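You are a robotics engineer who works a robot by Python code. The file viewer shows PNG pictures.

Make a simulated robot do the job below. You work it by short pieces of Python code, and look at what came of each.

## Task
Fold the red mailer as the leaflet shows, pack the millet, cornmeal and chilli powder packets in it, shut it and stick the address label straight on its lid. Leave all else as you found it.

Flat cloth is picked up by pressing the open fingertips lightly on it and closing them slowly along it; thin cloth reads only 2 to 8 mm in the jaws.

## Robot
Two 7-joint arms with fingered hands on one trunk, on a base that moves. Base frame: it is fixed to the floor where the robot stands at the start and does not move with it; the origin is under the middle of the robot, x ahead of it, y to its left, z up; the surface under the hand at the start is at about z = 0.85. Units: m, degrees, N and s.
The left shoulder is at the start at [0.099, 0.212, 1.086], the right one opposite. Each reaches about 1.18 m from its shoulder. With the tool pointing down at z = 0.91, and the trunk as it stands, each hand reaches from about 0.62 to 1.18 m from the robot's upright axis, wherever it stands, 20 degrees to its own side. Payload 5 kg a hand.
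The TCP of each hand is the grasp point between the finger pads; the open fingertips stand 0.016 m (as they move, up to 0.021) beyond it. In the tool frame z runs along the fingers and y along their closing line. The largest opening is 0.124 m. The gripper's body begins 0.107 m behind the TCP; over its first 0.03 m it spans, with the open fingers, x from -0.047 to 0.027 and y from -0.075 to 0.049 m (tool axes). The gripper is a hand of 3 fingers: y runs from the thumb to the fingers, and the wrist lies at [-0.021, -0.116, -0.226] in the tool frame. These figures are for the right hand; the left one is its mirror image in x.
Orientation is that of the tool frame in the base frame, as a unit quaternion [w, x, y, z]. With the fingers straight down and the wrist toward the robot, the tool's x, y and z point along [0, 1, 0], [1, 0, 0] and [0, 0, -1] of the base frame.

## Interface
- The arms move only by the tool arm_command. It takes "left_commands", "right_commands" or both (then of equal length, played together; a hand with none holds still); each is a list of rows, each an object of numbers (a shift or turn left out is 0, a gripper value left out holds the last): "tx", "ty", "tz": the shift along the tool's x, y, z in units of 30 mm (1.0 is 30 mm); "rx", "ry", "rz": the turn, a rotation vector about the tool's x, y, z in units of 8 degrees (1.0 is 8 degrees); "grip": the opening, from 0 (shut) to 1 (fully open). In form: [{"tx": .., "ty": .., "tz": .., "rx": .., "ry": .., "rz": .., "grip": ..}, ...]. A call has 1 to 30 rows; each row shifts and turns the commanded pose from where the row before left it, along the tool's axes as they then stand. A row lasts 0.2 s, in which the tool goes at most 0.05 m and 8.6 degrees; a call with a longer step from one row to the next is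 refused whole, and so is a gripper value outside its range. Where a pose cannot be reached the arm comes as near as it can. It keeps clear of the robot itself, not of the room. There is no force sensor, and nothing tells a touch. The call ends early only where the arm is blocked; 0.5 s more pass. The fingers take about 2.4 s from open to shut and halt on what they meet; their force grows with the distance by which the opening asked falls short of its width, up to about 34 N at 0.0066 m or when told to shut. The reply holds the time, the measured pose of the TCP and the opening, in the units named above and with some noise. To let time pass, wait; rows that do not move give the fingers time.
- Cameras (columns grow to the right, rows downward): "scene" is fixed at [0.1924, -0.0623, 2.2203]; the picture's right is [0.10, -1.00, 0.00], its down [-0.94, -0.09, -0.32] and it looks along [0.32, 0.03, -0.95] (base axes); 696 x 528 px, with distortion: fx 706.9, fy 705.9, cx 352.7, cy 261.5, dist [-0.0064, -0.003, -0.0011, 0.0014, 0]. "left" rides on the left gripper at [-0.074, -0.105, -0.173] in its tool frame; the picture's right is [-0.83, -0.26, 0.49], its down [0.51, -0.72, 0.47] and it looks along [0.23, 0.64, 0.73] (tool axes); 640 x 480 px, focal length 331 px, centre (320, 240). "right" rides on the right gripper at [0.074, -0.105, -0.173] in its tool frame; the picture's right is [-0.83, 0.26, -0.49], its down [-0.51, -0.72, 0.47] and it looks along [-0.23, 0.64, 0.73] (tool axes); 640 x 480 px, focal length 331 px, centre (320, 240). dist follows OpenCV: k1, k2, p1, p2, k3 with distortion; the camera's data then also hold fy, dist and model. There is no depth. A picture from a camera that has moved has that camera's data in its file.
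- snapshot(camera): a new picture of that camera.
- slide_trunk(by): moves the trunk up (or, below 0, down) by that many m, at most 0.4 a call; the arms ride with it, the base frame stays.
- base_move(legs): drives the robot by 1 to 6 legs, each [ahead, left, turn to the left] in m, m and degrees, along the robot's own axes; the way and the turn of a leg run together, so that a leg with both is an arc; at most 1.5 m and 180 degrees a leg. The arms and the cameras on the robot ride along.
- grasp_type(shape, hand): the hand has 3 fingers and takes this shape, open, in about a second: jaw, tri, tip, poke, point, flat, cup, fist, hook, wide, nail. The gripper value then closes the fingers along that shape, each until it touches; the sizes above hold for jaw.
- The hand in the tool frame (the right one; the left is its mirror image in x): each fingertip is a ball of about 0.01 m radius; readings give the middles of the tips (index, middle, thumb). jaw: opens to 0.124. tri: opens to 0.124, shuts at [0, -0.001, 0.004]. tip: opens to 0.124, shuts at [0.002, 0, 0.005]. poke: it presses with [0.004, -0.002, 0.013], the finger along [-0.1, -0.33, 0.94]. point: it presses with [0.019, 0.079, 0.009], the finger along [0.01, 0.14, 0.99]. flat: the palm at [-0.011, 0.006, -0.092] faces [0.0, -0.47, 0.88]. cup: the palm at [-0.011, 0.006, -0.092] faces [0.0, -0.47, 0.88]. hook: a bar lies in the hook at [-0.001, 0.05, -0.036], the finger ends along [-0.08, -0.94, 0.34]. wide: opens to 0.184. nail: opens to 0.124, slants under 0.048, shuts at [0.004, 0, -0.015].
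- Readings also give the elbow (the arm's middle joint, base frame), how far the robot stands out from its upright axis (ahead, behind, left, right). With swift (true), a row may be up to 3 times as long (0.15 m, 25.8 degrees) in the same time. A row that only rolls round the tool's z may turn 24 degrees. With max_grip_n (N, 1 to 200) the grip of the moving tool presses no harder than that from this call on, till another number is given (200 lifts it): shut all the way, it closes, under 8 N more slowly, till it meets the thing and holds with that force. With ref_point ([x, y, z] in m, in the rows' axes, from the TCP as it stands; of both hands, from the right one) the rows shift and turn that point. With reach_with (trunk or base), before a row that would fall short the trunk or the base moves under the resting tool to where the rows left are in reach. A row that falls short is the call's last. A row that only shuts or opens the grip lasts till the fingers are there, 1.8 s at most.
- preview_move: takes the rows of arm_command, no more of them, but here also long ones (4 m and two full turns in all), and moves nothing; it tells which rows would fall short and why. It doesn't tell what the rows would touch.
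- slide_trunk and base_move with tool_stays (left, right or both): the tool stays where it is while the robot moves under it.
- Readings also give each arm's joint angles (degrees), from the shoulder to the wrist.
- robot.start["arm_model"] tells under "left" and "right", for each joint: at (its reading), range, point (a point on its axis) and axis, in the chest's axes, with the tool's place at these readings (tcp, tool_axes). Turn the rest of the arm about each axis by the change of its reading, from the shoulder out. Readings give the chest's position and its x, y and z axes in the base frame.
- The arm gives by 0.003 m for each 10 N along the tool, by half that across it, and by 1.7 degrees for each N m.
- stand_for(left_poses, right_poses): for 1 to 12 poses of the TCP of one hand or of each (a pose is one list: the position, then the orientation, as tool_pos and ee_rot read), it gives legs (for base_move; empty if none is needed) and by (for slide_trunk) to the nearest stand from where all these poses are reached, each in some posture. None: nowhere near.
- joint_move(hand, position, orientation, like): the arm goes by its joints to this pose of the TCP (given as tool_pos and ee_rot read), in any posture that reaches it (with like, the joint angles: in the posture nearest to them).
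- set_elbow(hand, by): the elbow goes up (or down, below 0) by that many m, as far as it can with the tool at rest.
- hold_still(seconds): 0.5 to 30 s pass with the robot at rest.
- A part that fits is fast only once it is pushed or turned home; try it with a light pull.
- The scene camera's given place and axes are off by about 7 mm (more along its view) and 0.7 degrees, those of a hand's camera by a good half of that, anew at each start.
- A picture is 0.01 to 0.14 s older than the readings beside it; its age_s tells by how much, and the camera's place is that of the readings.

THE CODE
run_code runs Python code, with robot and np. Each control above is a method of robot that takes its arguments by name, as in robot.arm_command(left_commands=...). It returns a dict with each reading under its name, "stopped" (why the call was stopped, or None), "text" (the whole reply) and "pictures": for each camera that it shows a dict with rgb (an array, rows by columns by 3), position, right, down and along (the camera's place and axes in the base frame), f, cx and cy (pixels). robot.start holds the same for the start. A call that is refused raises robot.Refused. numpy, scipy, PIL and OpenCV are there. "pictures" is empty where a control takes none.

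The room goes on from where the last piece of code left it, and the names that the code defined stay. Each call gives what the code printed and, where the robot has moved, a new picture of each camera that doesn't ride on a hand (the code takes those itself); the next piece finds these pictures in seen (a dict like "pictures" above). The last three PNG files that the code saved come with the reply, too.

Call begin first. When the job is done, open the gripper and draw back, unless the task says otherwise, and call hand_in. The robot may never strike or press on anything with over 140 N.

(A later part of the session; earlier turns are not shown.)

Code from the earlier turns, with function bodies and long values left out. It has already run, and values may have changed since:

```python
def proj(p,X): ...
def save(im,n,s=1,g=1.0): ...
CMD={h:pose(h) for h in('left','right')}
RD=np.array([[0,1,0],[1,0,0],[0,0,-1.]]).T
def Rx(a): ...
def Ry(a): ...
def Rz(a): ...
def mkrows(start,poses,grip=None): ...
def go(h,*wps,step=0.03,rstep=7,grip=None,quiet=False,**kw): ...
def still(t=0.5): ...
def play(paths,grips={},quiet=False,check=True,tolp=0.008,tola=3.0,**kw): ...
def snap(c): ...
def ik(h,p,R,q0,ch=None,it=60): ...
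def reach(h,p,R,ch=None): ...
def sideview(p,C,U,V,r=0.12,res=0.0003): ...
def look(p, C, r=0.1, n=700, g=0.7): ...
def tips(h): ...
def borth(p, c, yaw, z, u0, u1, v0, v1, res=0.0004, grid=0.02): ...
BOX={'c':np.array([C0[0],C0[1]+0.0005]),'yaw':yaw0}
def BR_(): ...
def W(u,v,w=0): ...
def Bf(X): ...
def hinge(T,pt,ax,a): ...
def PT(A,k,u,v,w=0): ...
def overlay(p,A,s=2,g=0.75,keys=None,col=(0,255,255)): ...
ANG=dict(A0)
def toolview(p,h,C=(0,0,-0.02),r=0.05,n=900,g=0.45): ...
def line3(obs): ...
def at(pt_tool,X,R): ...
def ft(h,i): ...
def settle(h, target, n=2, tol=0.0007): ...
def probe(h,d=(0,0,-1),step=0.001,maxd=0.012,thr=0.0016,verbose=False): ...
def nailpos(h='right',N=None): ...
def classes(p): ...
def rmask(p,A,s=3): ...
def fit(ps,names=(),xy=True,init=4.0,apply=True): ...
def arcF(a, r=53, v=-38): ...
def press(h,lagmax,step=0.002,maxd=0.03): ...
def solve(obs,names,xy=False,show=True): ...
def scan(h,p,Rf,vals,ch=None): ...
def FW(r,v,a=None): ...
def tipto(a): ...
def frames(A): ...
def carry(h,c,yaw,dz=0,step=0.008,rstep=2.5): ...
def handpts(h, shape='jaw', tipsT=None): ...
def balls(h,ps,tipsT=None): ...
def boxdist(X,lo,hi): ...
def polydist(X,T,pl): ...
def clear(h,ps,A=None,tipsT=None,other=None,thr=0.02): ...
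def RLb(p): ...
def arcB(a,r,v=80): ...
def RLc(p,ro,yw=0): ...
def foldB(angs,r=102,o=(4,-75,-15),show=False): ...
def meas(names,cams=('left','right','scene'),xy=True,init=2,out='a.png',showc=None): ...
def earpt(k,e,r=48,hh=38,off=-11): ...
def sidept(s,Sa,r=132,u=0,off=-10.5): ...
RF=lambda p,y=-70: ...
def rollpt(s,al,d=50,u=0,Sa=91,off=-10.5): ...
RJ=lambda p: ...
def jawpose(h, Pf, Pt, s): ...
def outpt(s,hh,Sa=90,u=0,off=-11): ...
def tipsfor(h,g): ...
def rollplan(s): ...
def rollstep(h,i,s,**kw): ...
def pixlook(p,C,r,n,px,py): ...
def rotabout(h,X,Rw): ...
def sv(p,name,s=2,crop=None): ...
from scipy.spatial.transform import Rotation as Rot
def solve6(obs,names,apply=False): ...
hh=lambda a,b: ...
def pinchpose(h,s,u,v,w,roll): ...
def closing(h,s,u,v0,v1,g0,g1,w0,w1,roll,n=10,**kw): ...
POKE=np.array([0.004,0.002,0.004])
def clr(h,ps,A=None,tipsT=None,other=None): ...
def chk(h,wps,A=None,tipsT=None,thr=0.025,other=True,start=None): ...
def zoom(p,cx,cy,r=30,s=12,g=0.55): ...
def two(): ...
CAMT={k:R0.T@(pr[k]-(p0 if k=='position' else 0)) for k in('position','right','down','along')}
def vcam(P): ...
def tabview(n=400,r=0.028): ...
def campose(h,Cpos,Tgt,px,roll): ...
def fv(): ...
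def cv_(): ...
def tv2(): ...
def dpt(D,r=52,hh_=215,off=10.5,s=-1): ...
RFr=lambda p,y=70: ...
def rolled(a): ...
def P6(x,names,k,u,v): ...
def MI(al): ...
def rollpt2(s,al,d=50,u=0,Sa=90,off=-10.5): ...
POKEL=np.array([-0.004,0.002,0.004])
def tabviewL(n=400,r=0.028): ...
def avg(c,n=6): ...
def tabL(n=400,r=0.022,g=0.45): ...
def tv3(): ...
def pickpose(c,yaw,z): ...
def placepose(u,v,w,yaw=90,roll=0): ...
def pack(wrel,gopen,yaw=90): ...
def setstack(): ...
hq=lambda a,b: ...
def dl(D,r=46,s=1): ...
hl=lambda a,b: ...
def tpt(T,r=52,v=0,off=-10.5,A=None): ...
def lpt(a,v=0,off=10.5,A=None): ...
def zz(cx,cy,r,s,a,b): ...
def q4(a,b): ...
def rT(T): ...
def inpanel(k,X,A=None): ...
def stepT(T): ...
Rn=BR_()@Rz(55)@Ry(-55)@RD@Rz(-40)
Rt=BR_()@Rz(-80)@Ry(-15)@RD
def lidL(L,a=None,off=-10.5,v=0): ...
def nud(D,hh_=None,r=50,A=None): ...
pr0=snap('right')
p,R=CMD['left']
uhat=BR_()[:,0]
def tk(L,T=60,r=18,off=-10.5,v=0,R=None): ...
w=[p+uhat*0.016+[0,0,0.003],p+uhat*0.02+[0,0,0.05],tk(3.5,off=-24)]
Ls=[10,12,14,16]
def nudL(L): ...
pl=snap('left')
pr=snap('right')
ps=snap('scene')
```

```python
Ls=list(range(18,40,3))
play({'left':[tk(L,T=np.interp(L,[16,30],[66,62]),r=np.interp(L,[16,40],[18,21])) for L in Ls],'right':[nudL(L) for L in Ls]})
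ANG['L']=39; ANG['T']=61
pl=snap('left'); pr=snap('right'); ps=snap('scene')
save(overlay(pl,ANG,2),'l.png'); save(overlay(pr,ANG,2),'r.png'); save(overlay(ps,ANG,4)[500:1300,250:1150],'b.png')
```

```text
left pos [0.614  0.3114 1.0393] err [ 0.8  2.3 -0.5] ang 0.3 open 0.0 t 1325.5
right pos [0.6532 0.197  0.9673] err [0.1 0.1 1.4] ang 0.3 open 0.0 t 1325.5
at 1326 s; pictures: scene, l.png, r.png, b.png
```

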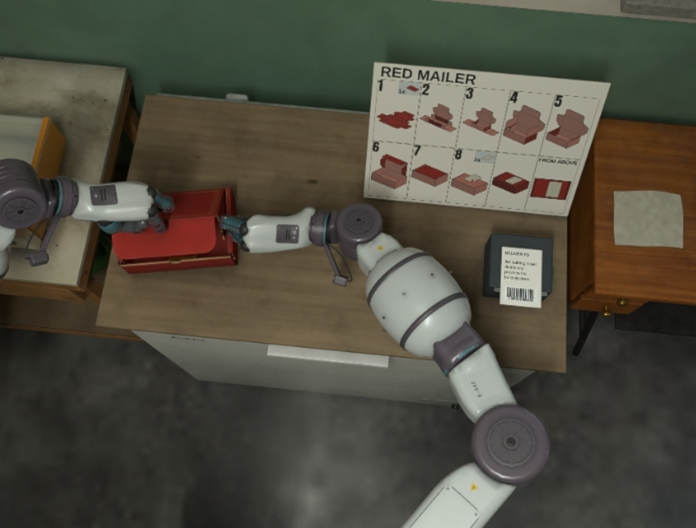

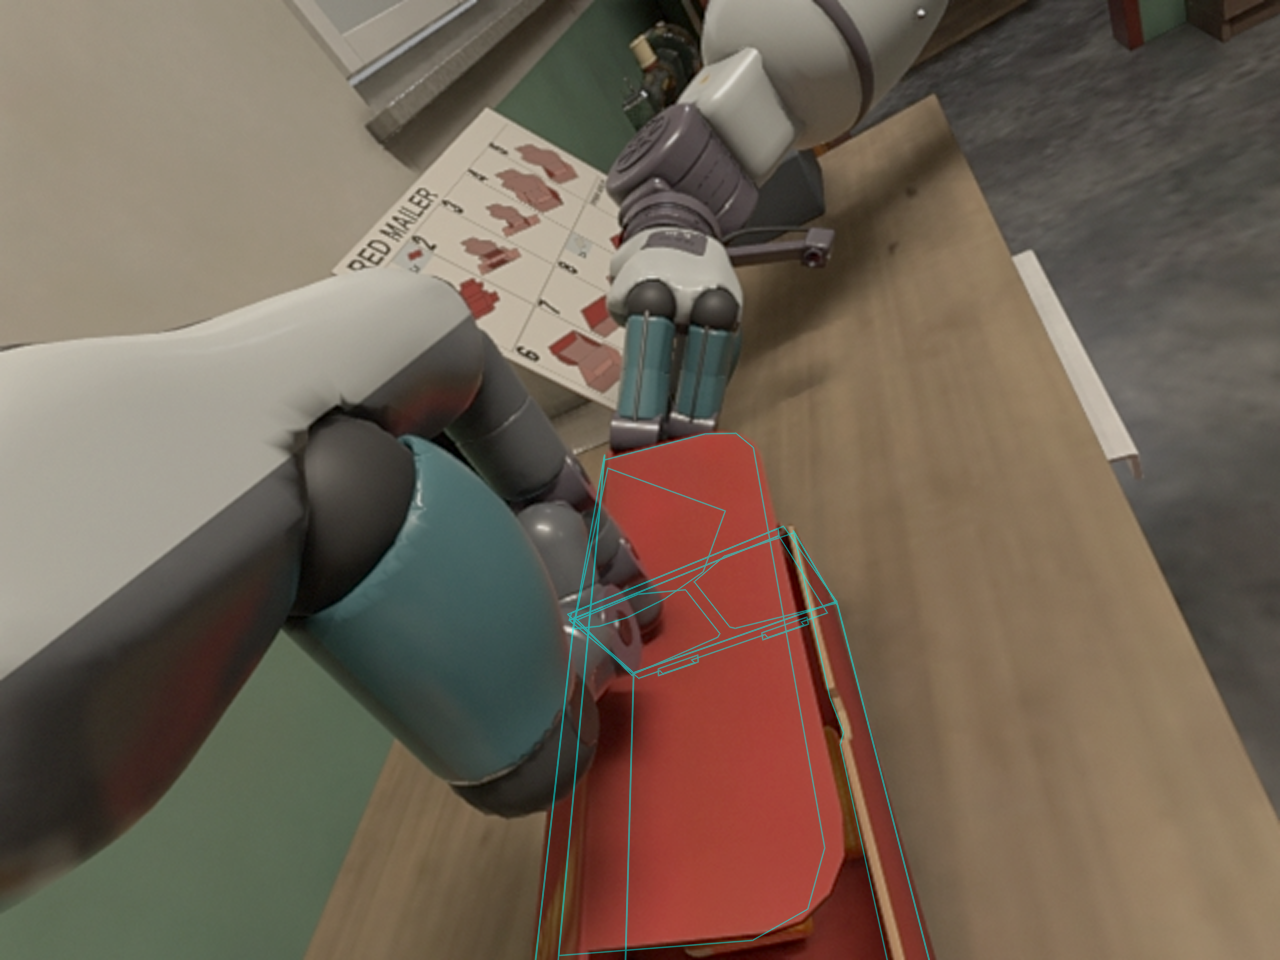

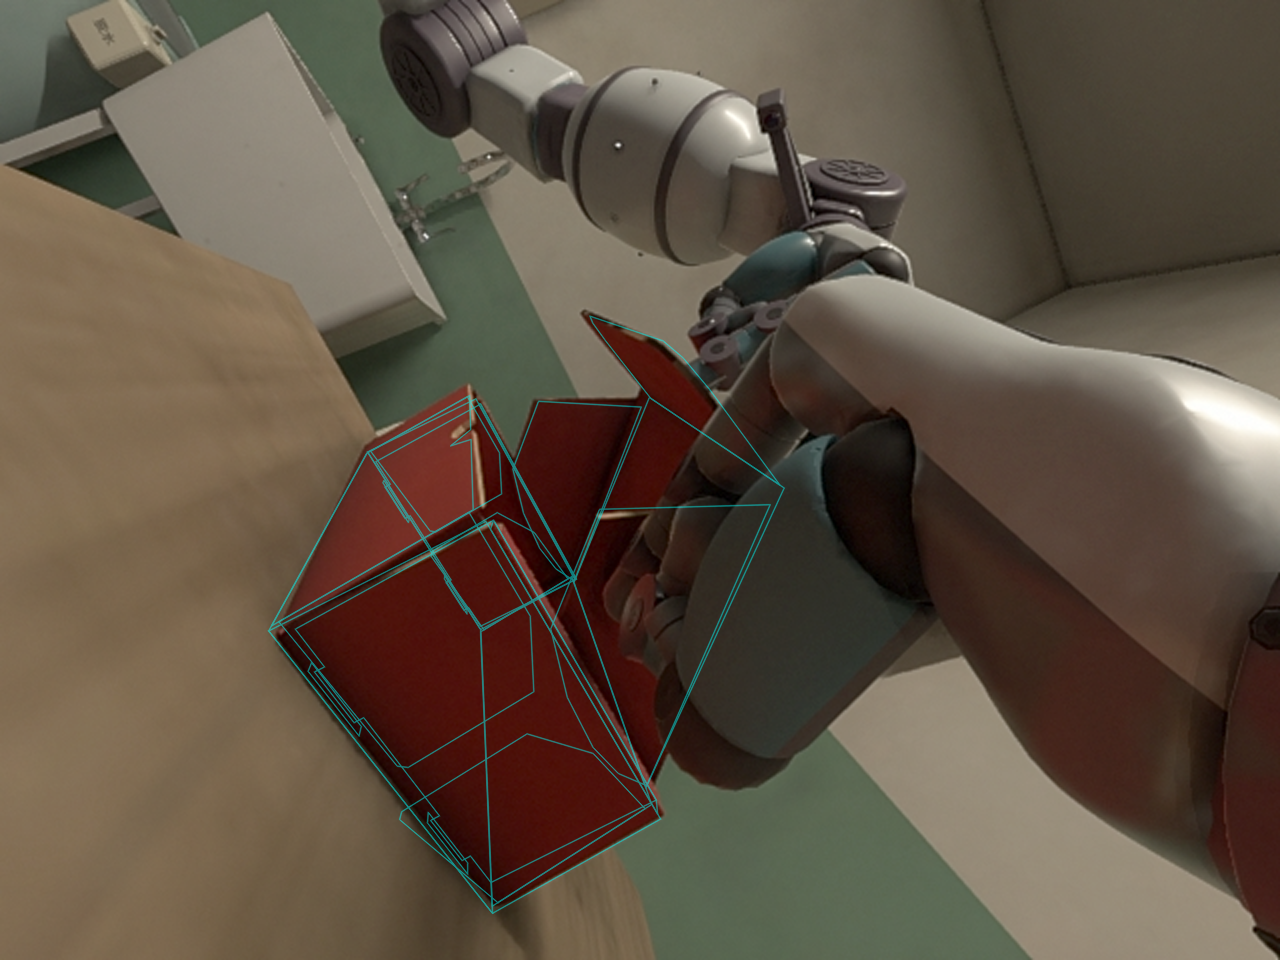

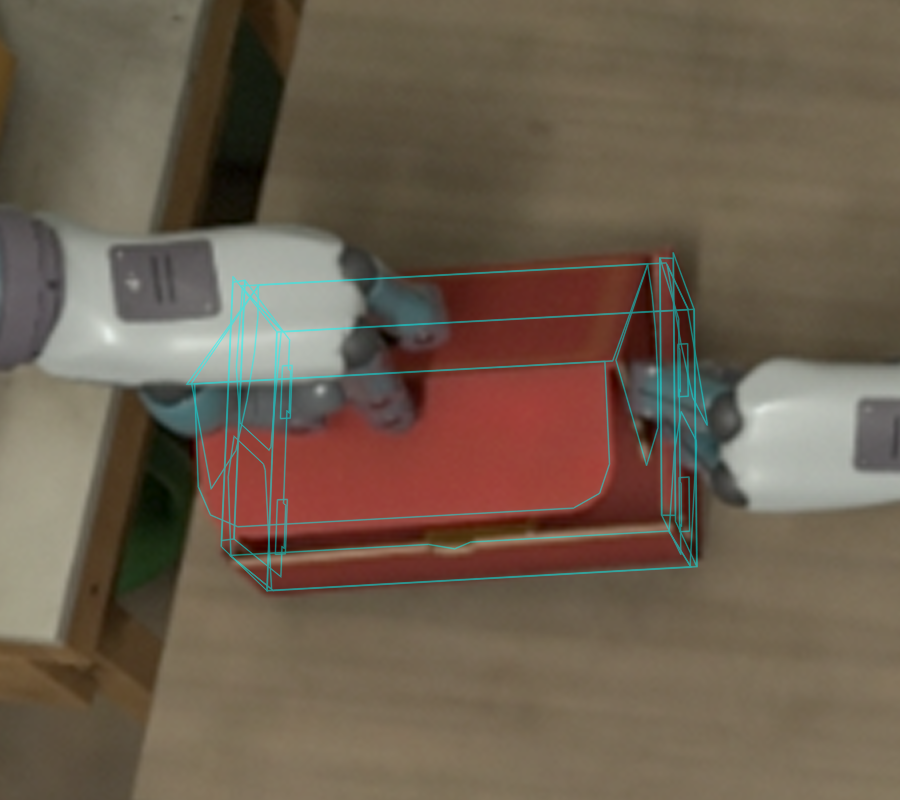

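```python
vhat=BR_()[:,1]
p,R=CMD['right']
go('right',p-vhat*0.015+[0,0,0.004],p-vhat*0.06+[0,0,0.02]-uhat*0.02,step=0.008)
def RtL(L,k=0.8): return Rot.from_rotvec(-vhat*np.radians(k*(L-39))).as_matrix()@Rt
print((RtL(76)[:,2]@BR_()).round(2))
def tkL(L): return tk(L,T=62,r=21,R=RtL(L))
for L in (45,60,76): print(L,clear('left',tkL(L),{'L':L},thr=0.03,other=(CMD['right'],)),reach('left',*tkL(L))[1:])
go('left',*[tkL(L) for L in range(42,62,3)],step=0.008)
ANG['L']=60
pl=snap('left'); pr=snap('right'); ps=snap('scene')
save(overlay(pl,ANG,2),'l.png'); save(overlay(pr,ANG,2),'r.png'); save(overlay(ps,ANG,4)[500:1300,250:1150],'b.png')
```

```text
right pos [0.6414 0.135  0.9866] err [-0.4  0.3  0.7] ang 0.4 open 0.0 t 1328.2
[ 0.52 -0.25 -0.82]
45 T:0(index2) L:13(index2) (np.float64(0.0), np.float64(45.8))
60 T:0(index2) L:14(index2) (np.float64(0.0), np.float64(34.9))
76 T:0(index2) F:11(index2) L:14(index2) (np.float64(0.0), np.float64(26.5))
left pos [0.5832 0.3065 0.991 ] err [-0.2  1.7 -2.2] ang 0.2 open 0.0 t 1330.3
at 1330 s; pictures: scene, l.png, r.png, b.png
```

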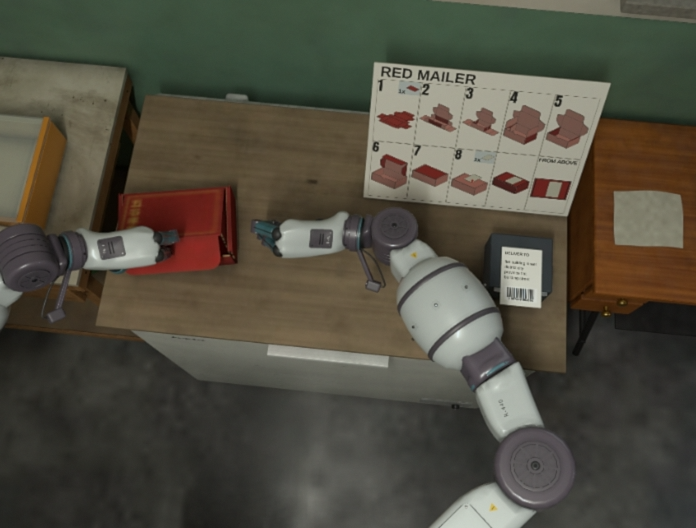

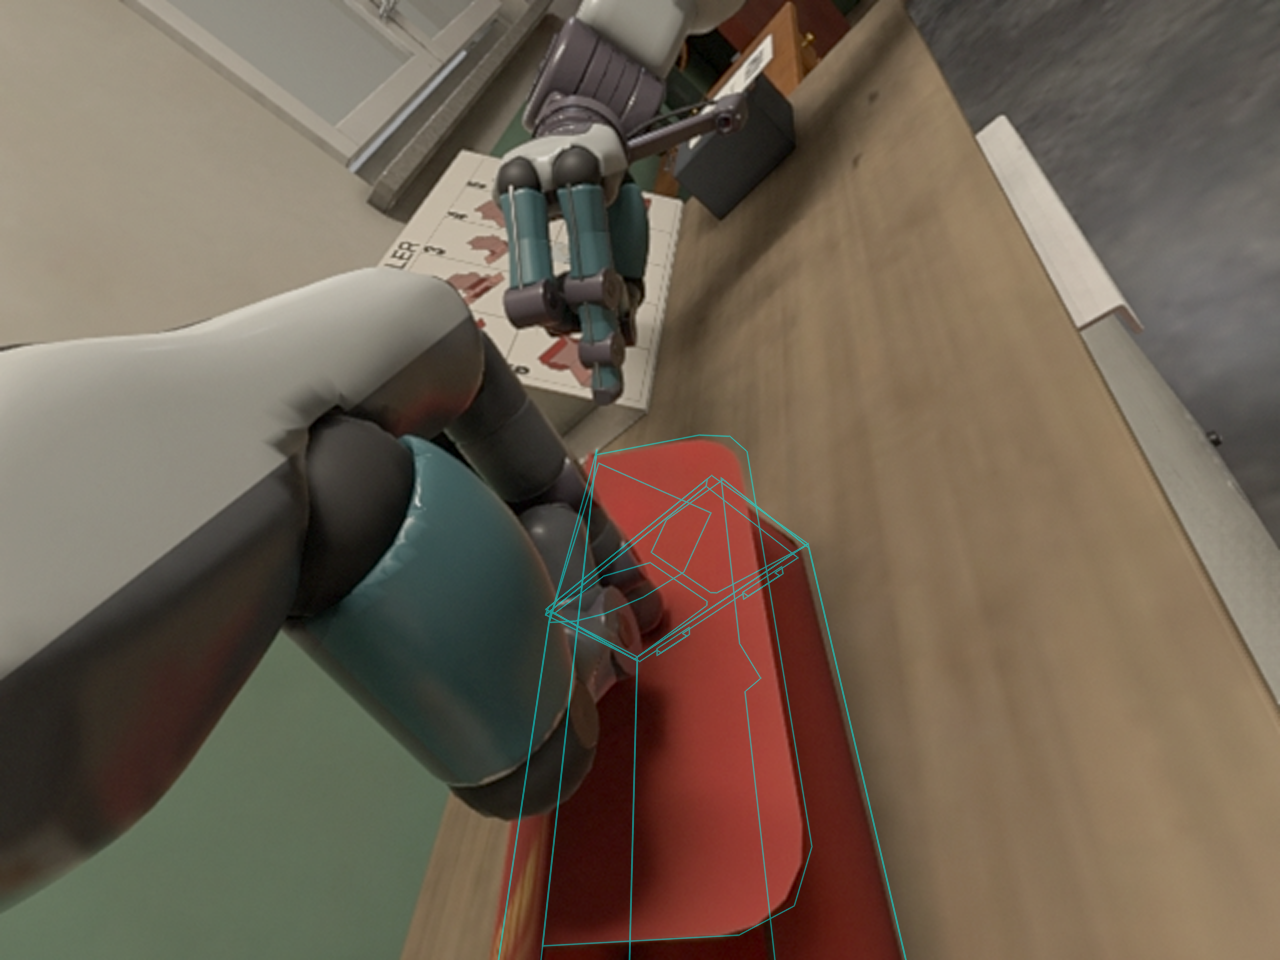

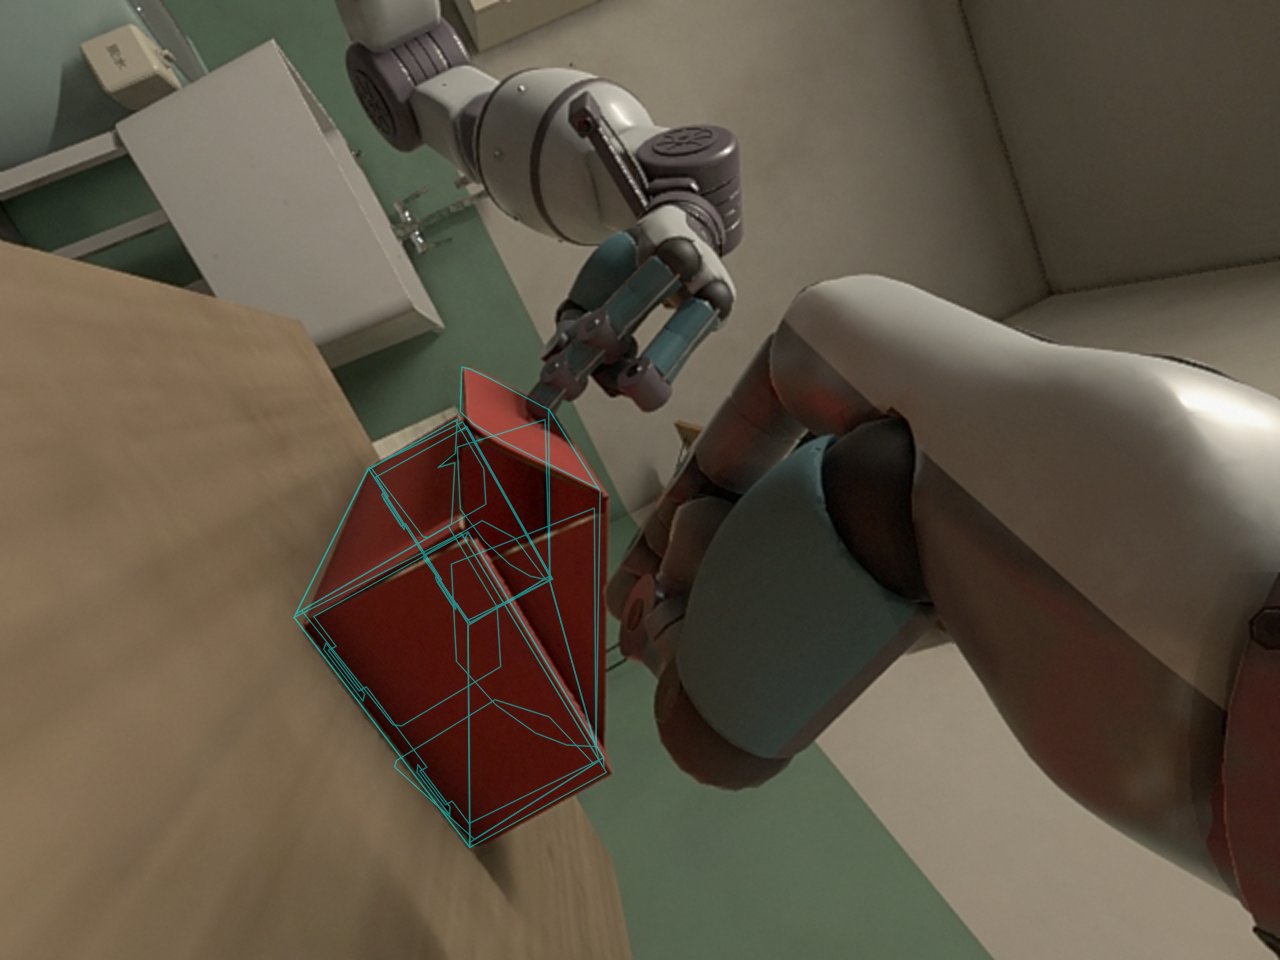

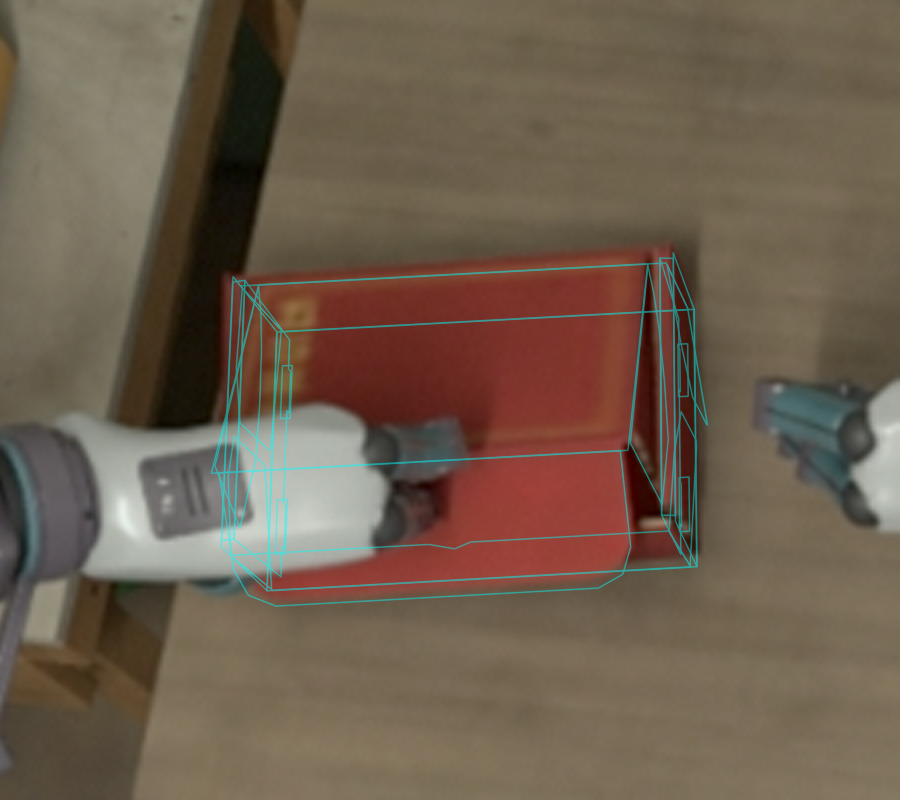

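```python
BOX['c']=BOX['c']+uhat[:2]*0.003
def tkL2(L): return tk(L,T=62,r=np.interp(L,[60,75],[24,23]),R=RtL(L))
go('left',*[tkL2(L) for L in range(63,76,3)],step=0.008)
still(1.0)
ANG['L']=75
pr0=snap('right'); im0=overlay(pr0,ANG,2)[300:900,250:750]
go('left',*[tkL2(L) for L in range(72,35,-4)],step=0.012)
still(1.0)
ANG['L']=45
pl=snap('left'); pr=snap('right'); ps=snap('scene')
save(np.hstack([im0,overlay(pr,ANG,2)[300:900,250:750]]),'r.png',1.5); save(overlay(ps,ANG,4)[500:1300,250:1150],'b.png'); save(overlay(pl,ANG,2),'l.png')
```

```text
left pos [0.5743 0.3055 0.9517] err [-0.8  1.9 -1.7] ang 0.4 open 0.0 t 1331.9
left pos [0.6213 0.3111 1.043 ] err [ 2.6  1.2 -1.8] ang 0.3 open 0.0 t 1335.4
at 1336 s; pictures: scene, r.png, b.png, l.png
```

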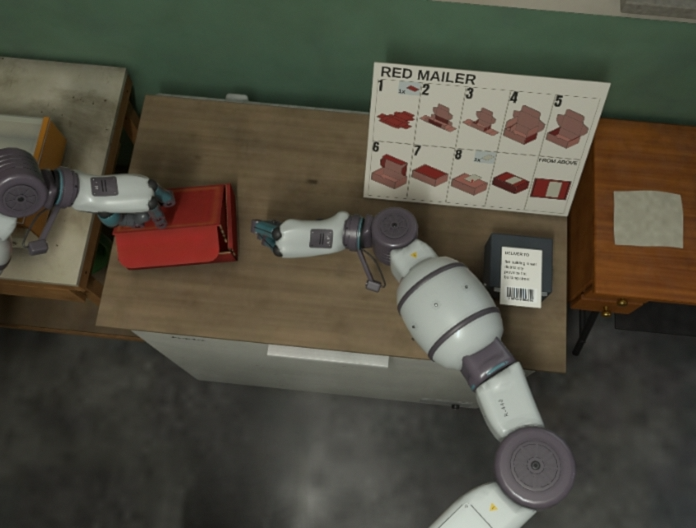

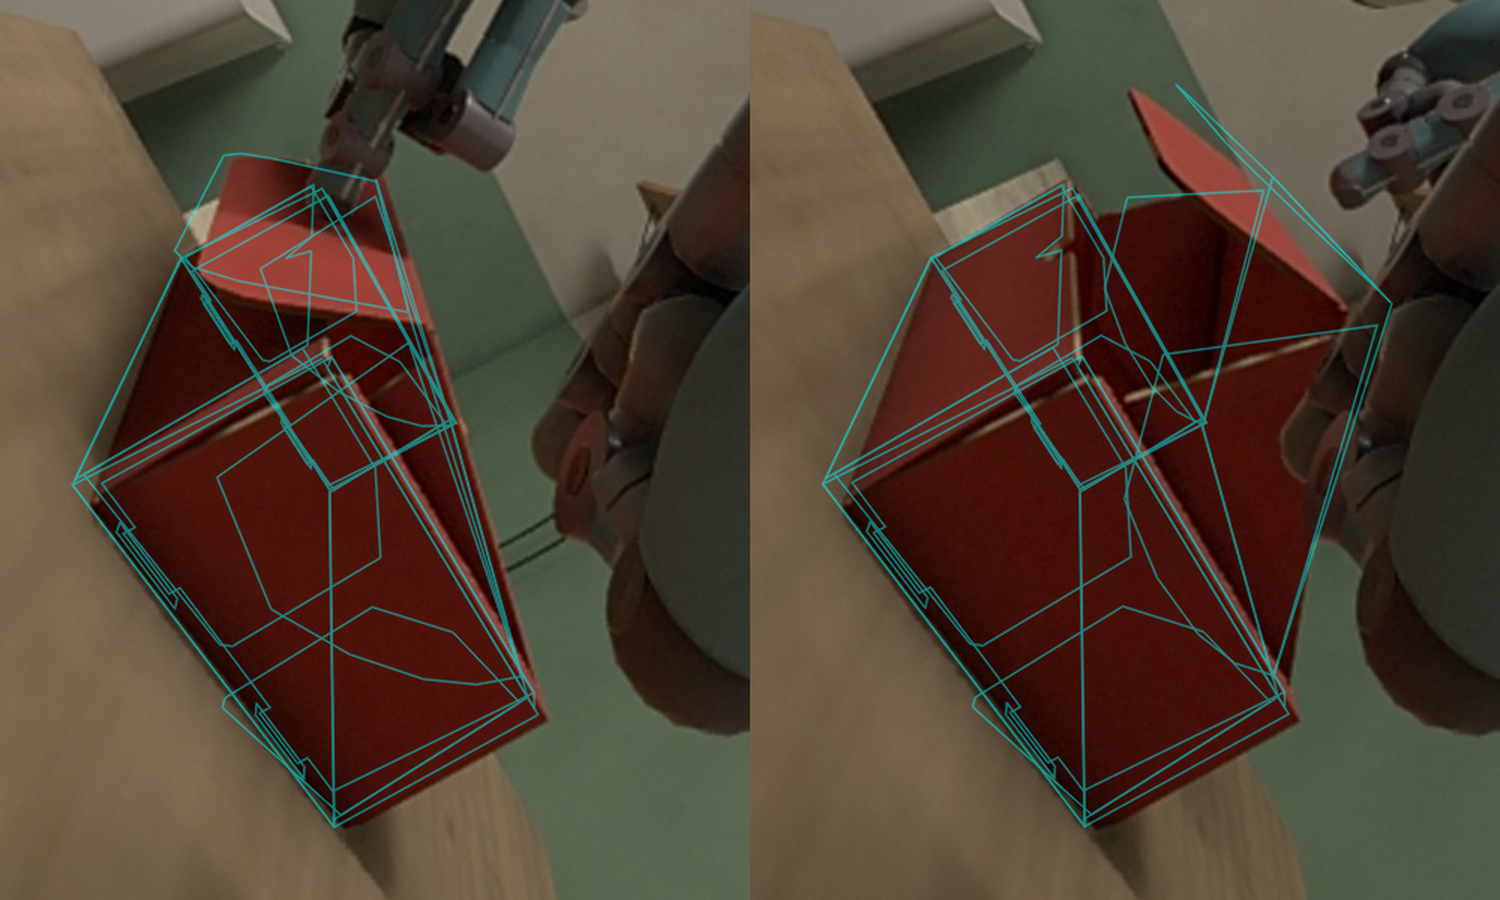

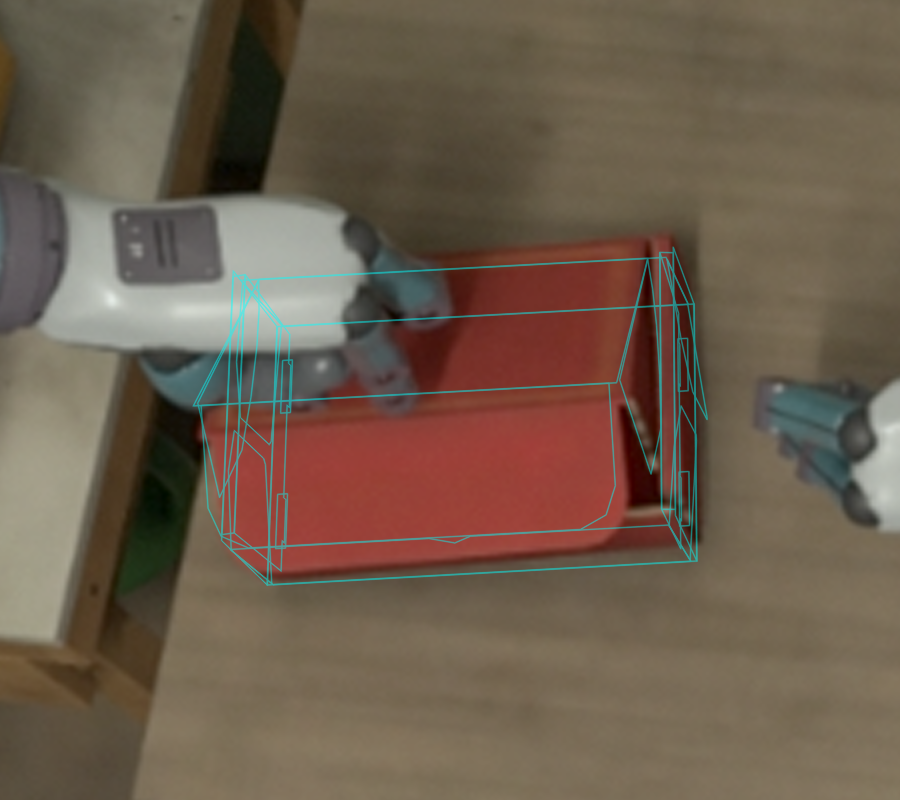

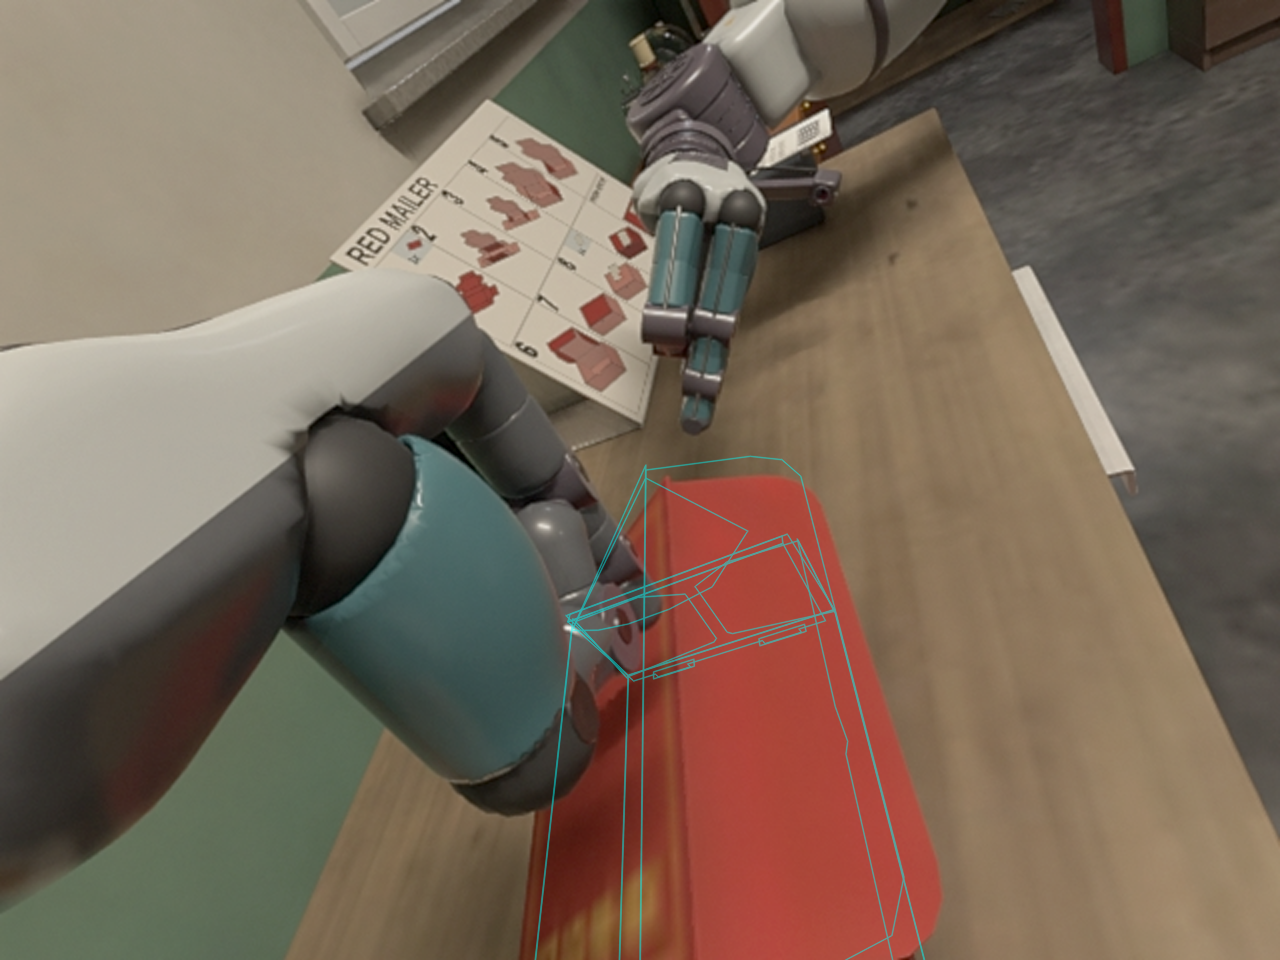

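```python
save(overlay(pr,ANG,3)[450:1350,400:1150],'r.png'); 
def r15(a,b): return hh(250+(a-750)/1.5,300+b/1.5)
obs=[(pr,'base',(-70,-107.5,-1),r15(842,507)),(pr,'Sr',(70,-179,-1),r15(1299,718)),(pr,'Sr',(-70,-179,-1),r15(1092,382)),(pr,'F',(-139.5,104.5,0),r15(1068,192)),(pr,'F',(-139.5,-104.5,0),r15(1078,348)),
(pr,'T',(337,82,0),r15(1132,90)),(pr,'L',(273.5,-95.5,0),r15(1343,308)),(pr,'Dl',(246,159,0),r15(1100,214)),
(pl,'L',(273.5,-95.5,0),hh(667,479)),(pl,'T',(320,-92,0),hh(775,476)),(pl,'T',(339,75,0),hh(941,885)),(pl,'T',(339,-75,0),hh(821,505)),(ps,'Sr',(70,-179,-1),q4(672,236)),(ps,'base',(-70,107.5,-1),q4(272,568))]
ANG['Dl']=87; ANG['Dr']=87
solve(obs,['B','L','T'],xy=True)
save(overlay(pr,ANG,3)[450:1350,400:1150],'r.png'); save(overlay(pl,ANG,2),'l.png')
uhat=BR_()[:,0]; vhat=BR_()[:,1]
def Rv(a): return Rot.from_rotvec(-vhat*np.radians(a)).as_matrix()
Rk=Rv(-20)@BR_()@Rz(75)@Ry(-15)@RD
print((Rk[:,2]@BR_()).round(2))
Pk=at(POKE,PT(ANG,'B',70+55,0,-12),Rk)
print(Bf(PT(ANG,'B',70+55,0,-12)),reach('right',*Pk),clear('right',Pk,thr=0.04))
wr=[at(POKE,W(20,-170,150),Rn),at(POKE,W(110,-90,130),Rk),at(POKE,W(105,0,80),Rk),at(POKE,W(92,0,56),Rk)]
chk('right',wr,thr=0.04)
print(robot.preview_move(right_commands=mkrows(CMD['right'],wr,None))['text'][:300])
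v=vcam(Pk); print(Bf(v['position']),proj(v,np.array([W(-70,-92,75),W(60,-100,74)])).round())
```

```text
{'B': 95.5, 'L': 50.5, 'T': 59.4} [0.6661 0.3136] 9.1 res [-2.8 -0.2 -0.9  2.9 -2.5 -0.5 -0.3 -0.5 -2.7  5.8  0.6  1.   1.2  0.5 -0.9 -0.2  0.9  0.  -1.6  0.6  0.9  2.8  0.6 -2.6 -0.2 -0.5 -0.8  2.6]
[-0.27  0.25 -0.93]
[76.7073  0.     55.8929] (array([126.,  -3., -82.,  15., -49.,  86., 122.]), np.float64(0.0008), np.float64(13.4)) B:0(index2) L:6(index2) Dr:24(thumb1) Ir:26(thumb1) Mr:26(thumb1) Sr:30(thumb1) BEr:33(thumb1)
right path n=32: B:16(index2@31) L:21(index2@31) Mr:30(thumb1@31) Ir:30(thumb1@31) Dr:32(thumb1@31) Sr:33(thumb1@31) BEr:37(thumb1@31) hand:91(cam/middle1@31)
right hand would fall short: row 2, 3, 4 (row 2: the arm is stretched; short by 0.021 m and 11.0 degrees; the last pose is in reach with the trunk moved by -0.1 m; with reach_with the robot looks for a place from which the rows are in reach)
right fingertips at the last pose, as now bent (base frame
[  25.4571 -133.6535  232.6062] [[-66. 456.]
 [307. 465.]]
at 1336 s; pictures: scene, r.png, l.png
```

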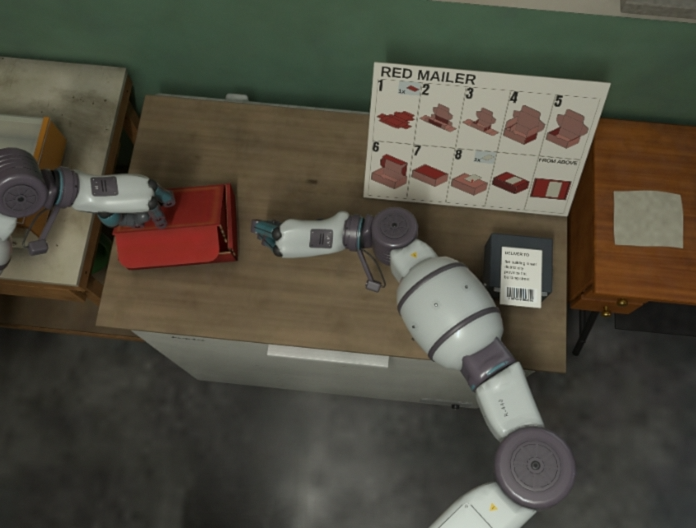

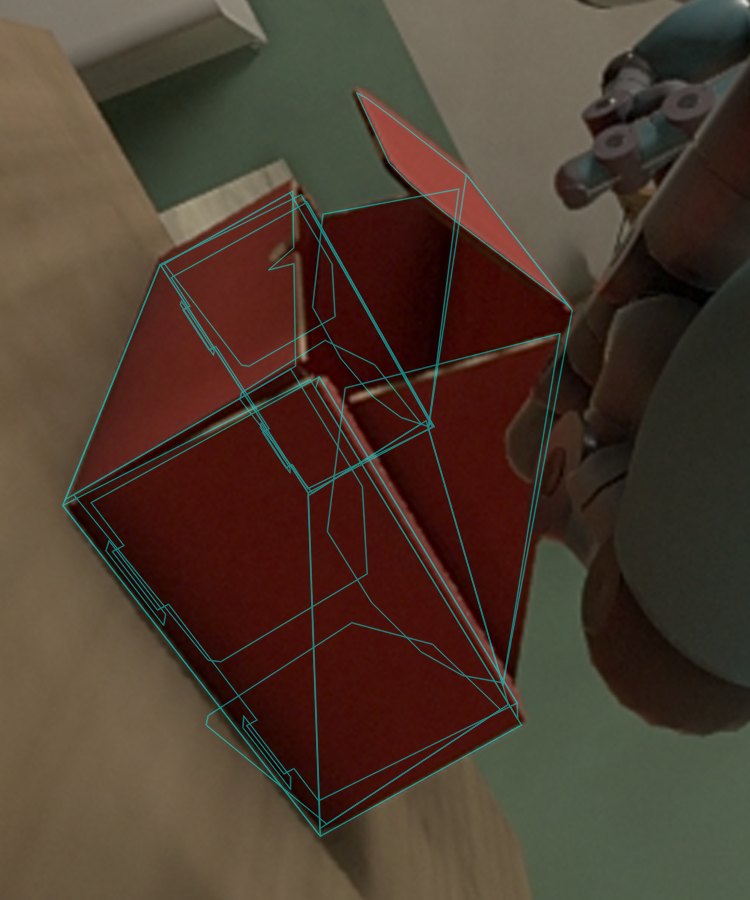

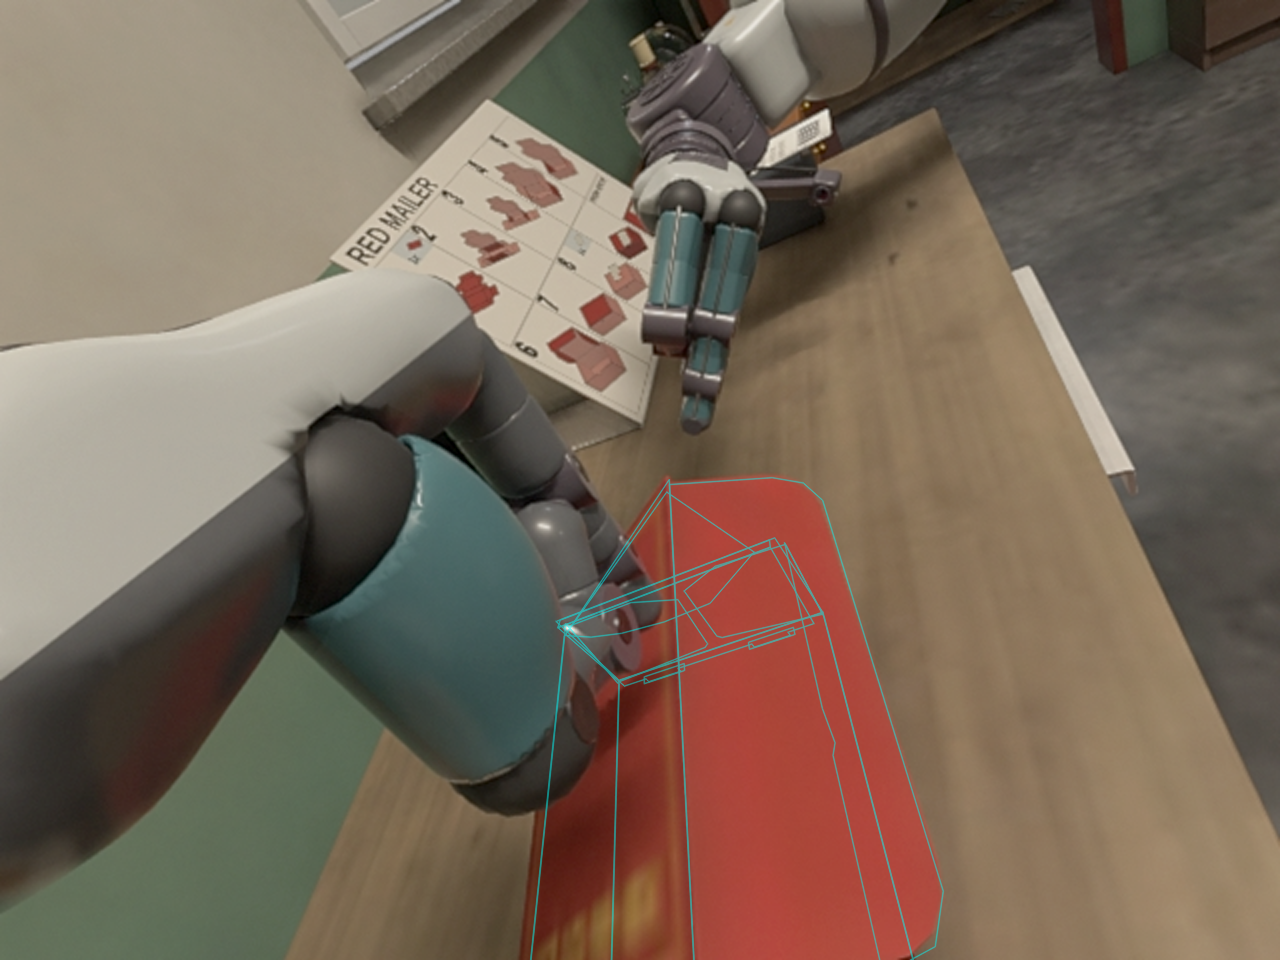

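```python
for rv,yw in ((-15,-80),(-10,-90),(-20,-70),(-10,-100),(-5,-110)):
    Rk=Rv(rv)@BR_()@Rz(yw)@Ry(-15)@RD
    Pk=at(POKEL,PT(ANG,'B',70+55,0,-12),Rk); v=vcam(Pk)
    m=np.array([-1,1,1.]); cp=Pk[0]+Pk[1]@(CAMT['position']*m)
    X=np.array([W(-72,92,75),W(-72,-92,75)])-cp
    a=X@(Pk[1]@(CAMT['along']*m)); px=np.c_[320+331*(X@(Pk[1]@(CAMT['right']*m*-1)))/a,240+331*(X@(Pk[1]@(CAMT['down']*m)))/a]
    print(rv,yw,reach('left',*Pk),clear('left',Pk,thr=0.025),Bf(cp).round(),px.round().tolist())
def LT(phi): return 180-ANG['B']-phi
def tip(phi,T): return Bf(PT({**ANG,'L':LT(phi),'T':T},'T',339,0,0))[[0,2]].round(1)
print('front wall top',Bf(PT(ANG,'F',-139.5,0,0)))
for phi,T in ((34,59),(32,80),(31,95),(31,100),(31,105),(31,110),(28,105),(25,103),(22,101),(18,99)): print(phi,T,tip(phi,T))
```

```text
-15 -80 (array([114.,  28., -57.,  54., 109., -79., -42.]), np.float64(0.0), np.float64(35.8)) B:2(index2) L:7(index2) Dl:22(thumb1) Il:23(thumb1) Ml:23(thumb1) [ 22. 143. 224.] [[726.0, 398.0], [506.0, 148.0]]
-10 -90 (array([114.,  26., -56.,  50., 112., -84., -55.]), np.float64(0.0), np.float64(31.1)) B:2(index2) L:5(index2) Il:23(thumb1) Ml:23(thumb1) Sl:25(thumb1) [ 33. 157. 214.] [[716.0, 297.0], [468.0, 132.0]]
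-20 -70 (array([114.,  30., -60.,  58., 106., -76., -29.]), np.float64(0.0), np.float64(39.3)) B:2(index2) L:8(index2) Dl:23(thumb1) [ 15. 124. 236.] [[706.0, 502.0], [543.0, 172.0]]
-10 -100 (array([117.,  20., -56.,  37., 114., -93., -67.]), np.float64(0.0001), np.float64(21.7)) B:2(index2) L:5(index2) [ 61. 167. 209.] [[681.0, 234.0], [435.0, 135.0]]
-5 -110 (array([120.,  17., -57.,  30., 114., -99., -80.]), np.float64(0.0002), np.float64(15.5)) B:2(index2) L:4(index2) [ 77. 172. 205.] [[639.0, 170.0], [398.0, 130.0]]
front wall top [-74.0072  -0.      69.3844]
34 59 [-106.   117.1]
32 80 [-93.   92.2]
31 95 [-79.  80.]
31 100 [-73.8  77.8]
31 105 [-68.4  76. ]
31 110 [-62.8  74.6]
28 105 [-68.5  69.1]
25 103 [-70.5  62.6]
22 101 [-72.1  56. ]
18 99 [-73.   46.9]
at 1336 s; pictures: none, as the robot has not moved
```

```python
Rk=Rv(-15)@BR_()@Rz(-80)@Ry(-15)@RD
Pk=at(POKEL,PT(ANG,'B',70+55,0,-11.5),Rk)
wl=[at(POKEL,W(20,0,185),Rt),at(POKEL,W(100,0,120),Rk),at(POKEL,W(90,0,56),Rk)]
chk('left',wl,thr=0.04)
def Rr(th): return Rv(th)@BR_()@Rz(70)@Ry(-15)@RD
def tR(phi,T,r=38,off=-10.5,th=None):
    th=np.interp(T-phi,[25,76],[8,42]) if th is None else th
    return at(POKE,tpt(T,r=r,v=0,off=off,A={'L':LT(phi)}),Rr(th))
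seq=[(34,59),(33,70),(32,80),(31.5,90),(31,100),(31,106),(28,106),(25,104),(22,102)]
for phi,T in seq:
    P=tR(phi,T); print(phi,T,Bf(P[0]+P[1]@np.array(POKE)).round(),reach('right',*P)[1:],clear('right',P,{'L':LT(phi),'T':T},other=(Pk,),thr=0.02))
wr=[at(POKE,W(-70,-160,190),Rn),tR(34,59,off=-50),tR(34,59,off=-22)]
chk('right',wr,thr=0.04,other=(wl[-1],))
print(robot.preview_move(right_commands=mkrows(CMD['right'],wr+[tR(*s) for s in seq],None))['text'][:200])
print(robot.preview_move(left_commands=mkrows(CMD['left'],wl+[Pk],None))['text'][:200])
v=vcam(tR(31,106)); print(Bf(v['position']),proj(v,np.array([W(-70,-92,75),W(-70,0,70)])).round())
```

```text
left path n=21: B:15(index2@20) L:19(index2@19) T:25(index2@0) Il:27(thumb1@20) Ml:27(thumb1@20) Sl:29(thumb1@20) Dl:30(thumb1@20) BEl:34(thumb1@20) hand:149(middle1/middle1@0)
34 59 [-85.  -0. 138.] (np.float64(0.0002), np.float64(11.8)) T:1(index2)
33 70 [-85.   0. 128.] (np.float64(0.0002), np.float64(8.4)) T:1(index2)
32 80 [-82.  -0. 120.] (np.float64(0.0002), np.float64(9.1)) T:1(index2)
31.5 90 [-79.  -0. 113.] (np.float64(0.0002), np.float64(12.3)) T:1(index2)
31 100 [-74.   0. 107.] (np.float64(0.0001), np.float64(18.4)) T:1(index2)
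31 106 [-70.  -0. 105.] (np.float64(0.0001), np.float64(22.9)) T:1(index2)
28 106 [-72.   0.  98.] (np.float64(0.0001), np.float64(24.7)) T:1(index2) F:19(index2)
25 104 [-74.   0.  91.] (np.float64(0.0001), np.float64(25.7)) T:1(index2) F:13(index2)
22 102 [-77.  -0.  85.] (np.float64(0.0001), np.float64(26.8)) T:1(index2) F:8(index2)
right path n=24: T:13(index2@23) L:35(index2@23) hand:126(middle1/cam@23)
every row is in reach
right fingertips at the last pose, as now bent (base frame): [[0.591, 0.301, 0.948], [0.564, 0.27, 0.996], [0.552, 0.278, 0.979]]
every row is in reach
left fingertips at the last pose, as now bent (base frame): [[0.742, 0.329, 0.918], [0.765, 0.357, 0.97], [0.745, 0.347, 0.969]]
[-258.3886 -123.6799  137.3154] [[288. 468.]
 [268. 311.]]
at 1336 s; pictures: scene
```

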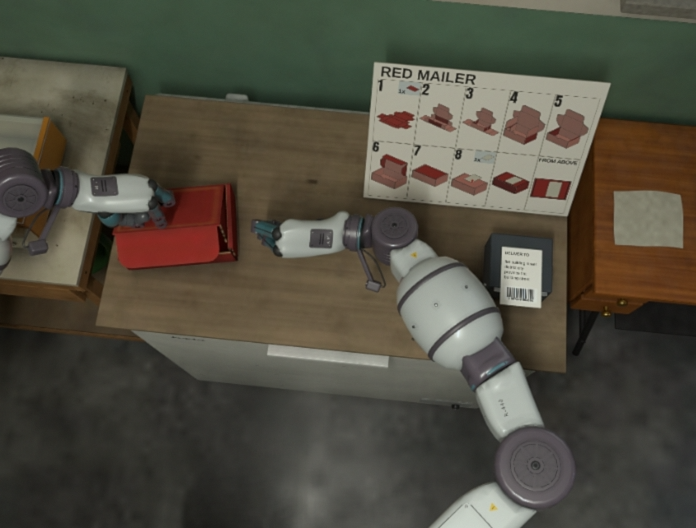

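```python
go('left',*wl,step=0.025); settle('left',wl[-1]); go('left',Pk,step=0.004)
go('right',*wr,step=0.025); settle('right',wr[-1])
pl=snap('left'); pr=snap('right'); ps=snap('scene')
save(overlay(pl,ANG,2),'l.png'); save(overlay(pr,ANG,2),'r.png')
```

```text
left pos [0.7586 0.336  0.9183] err [ 0.1  4.  -4. ] ang 0.2 open 0.0 t 1339.1
left pos [0.7463 0.3286 0.9241] err [ 1.4 -1.2  1.9] ang 0.4 open 0.0 t 1342.4
right pos [0.5803 0.2977 1.0155] err [ 0.5  2.2 -0.8] ang 0.3 open 0.0 t 1345.5
at 1348 s; pictures: scene, l.png, r.png
```

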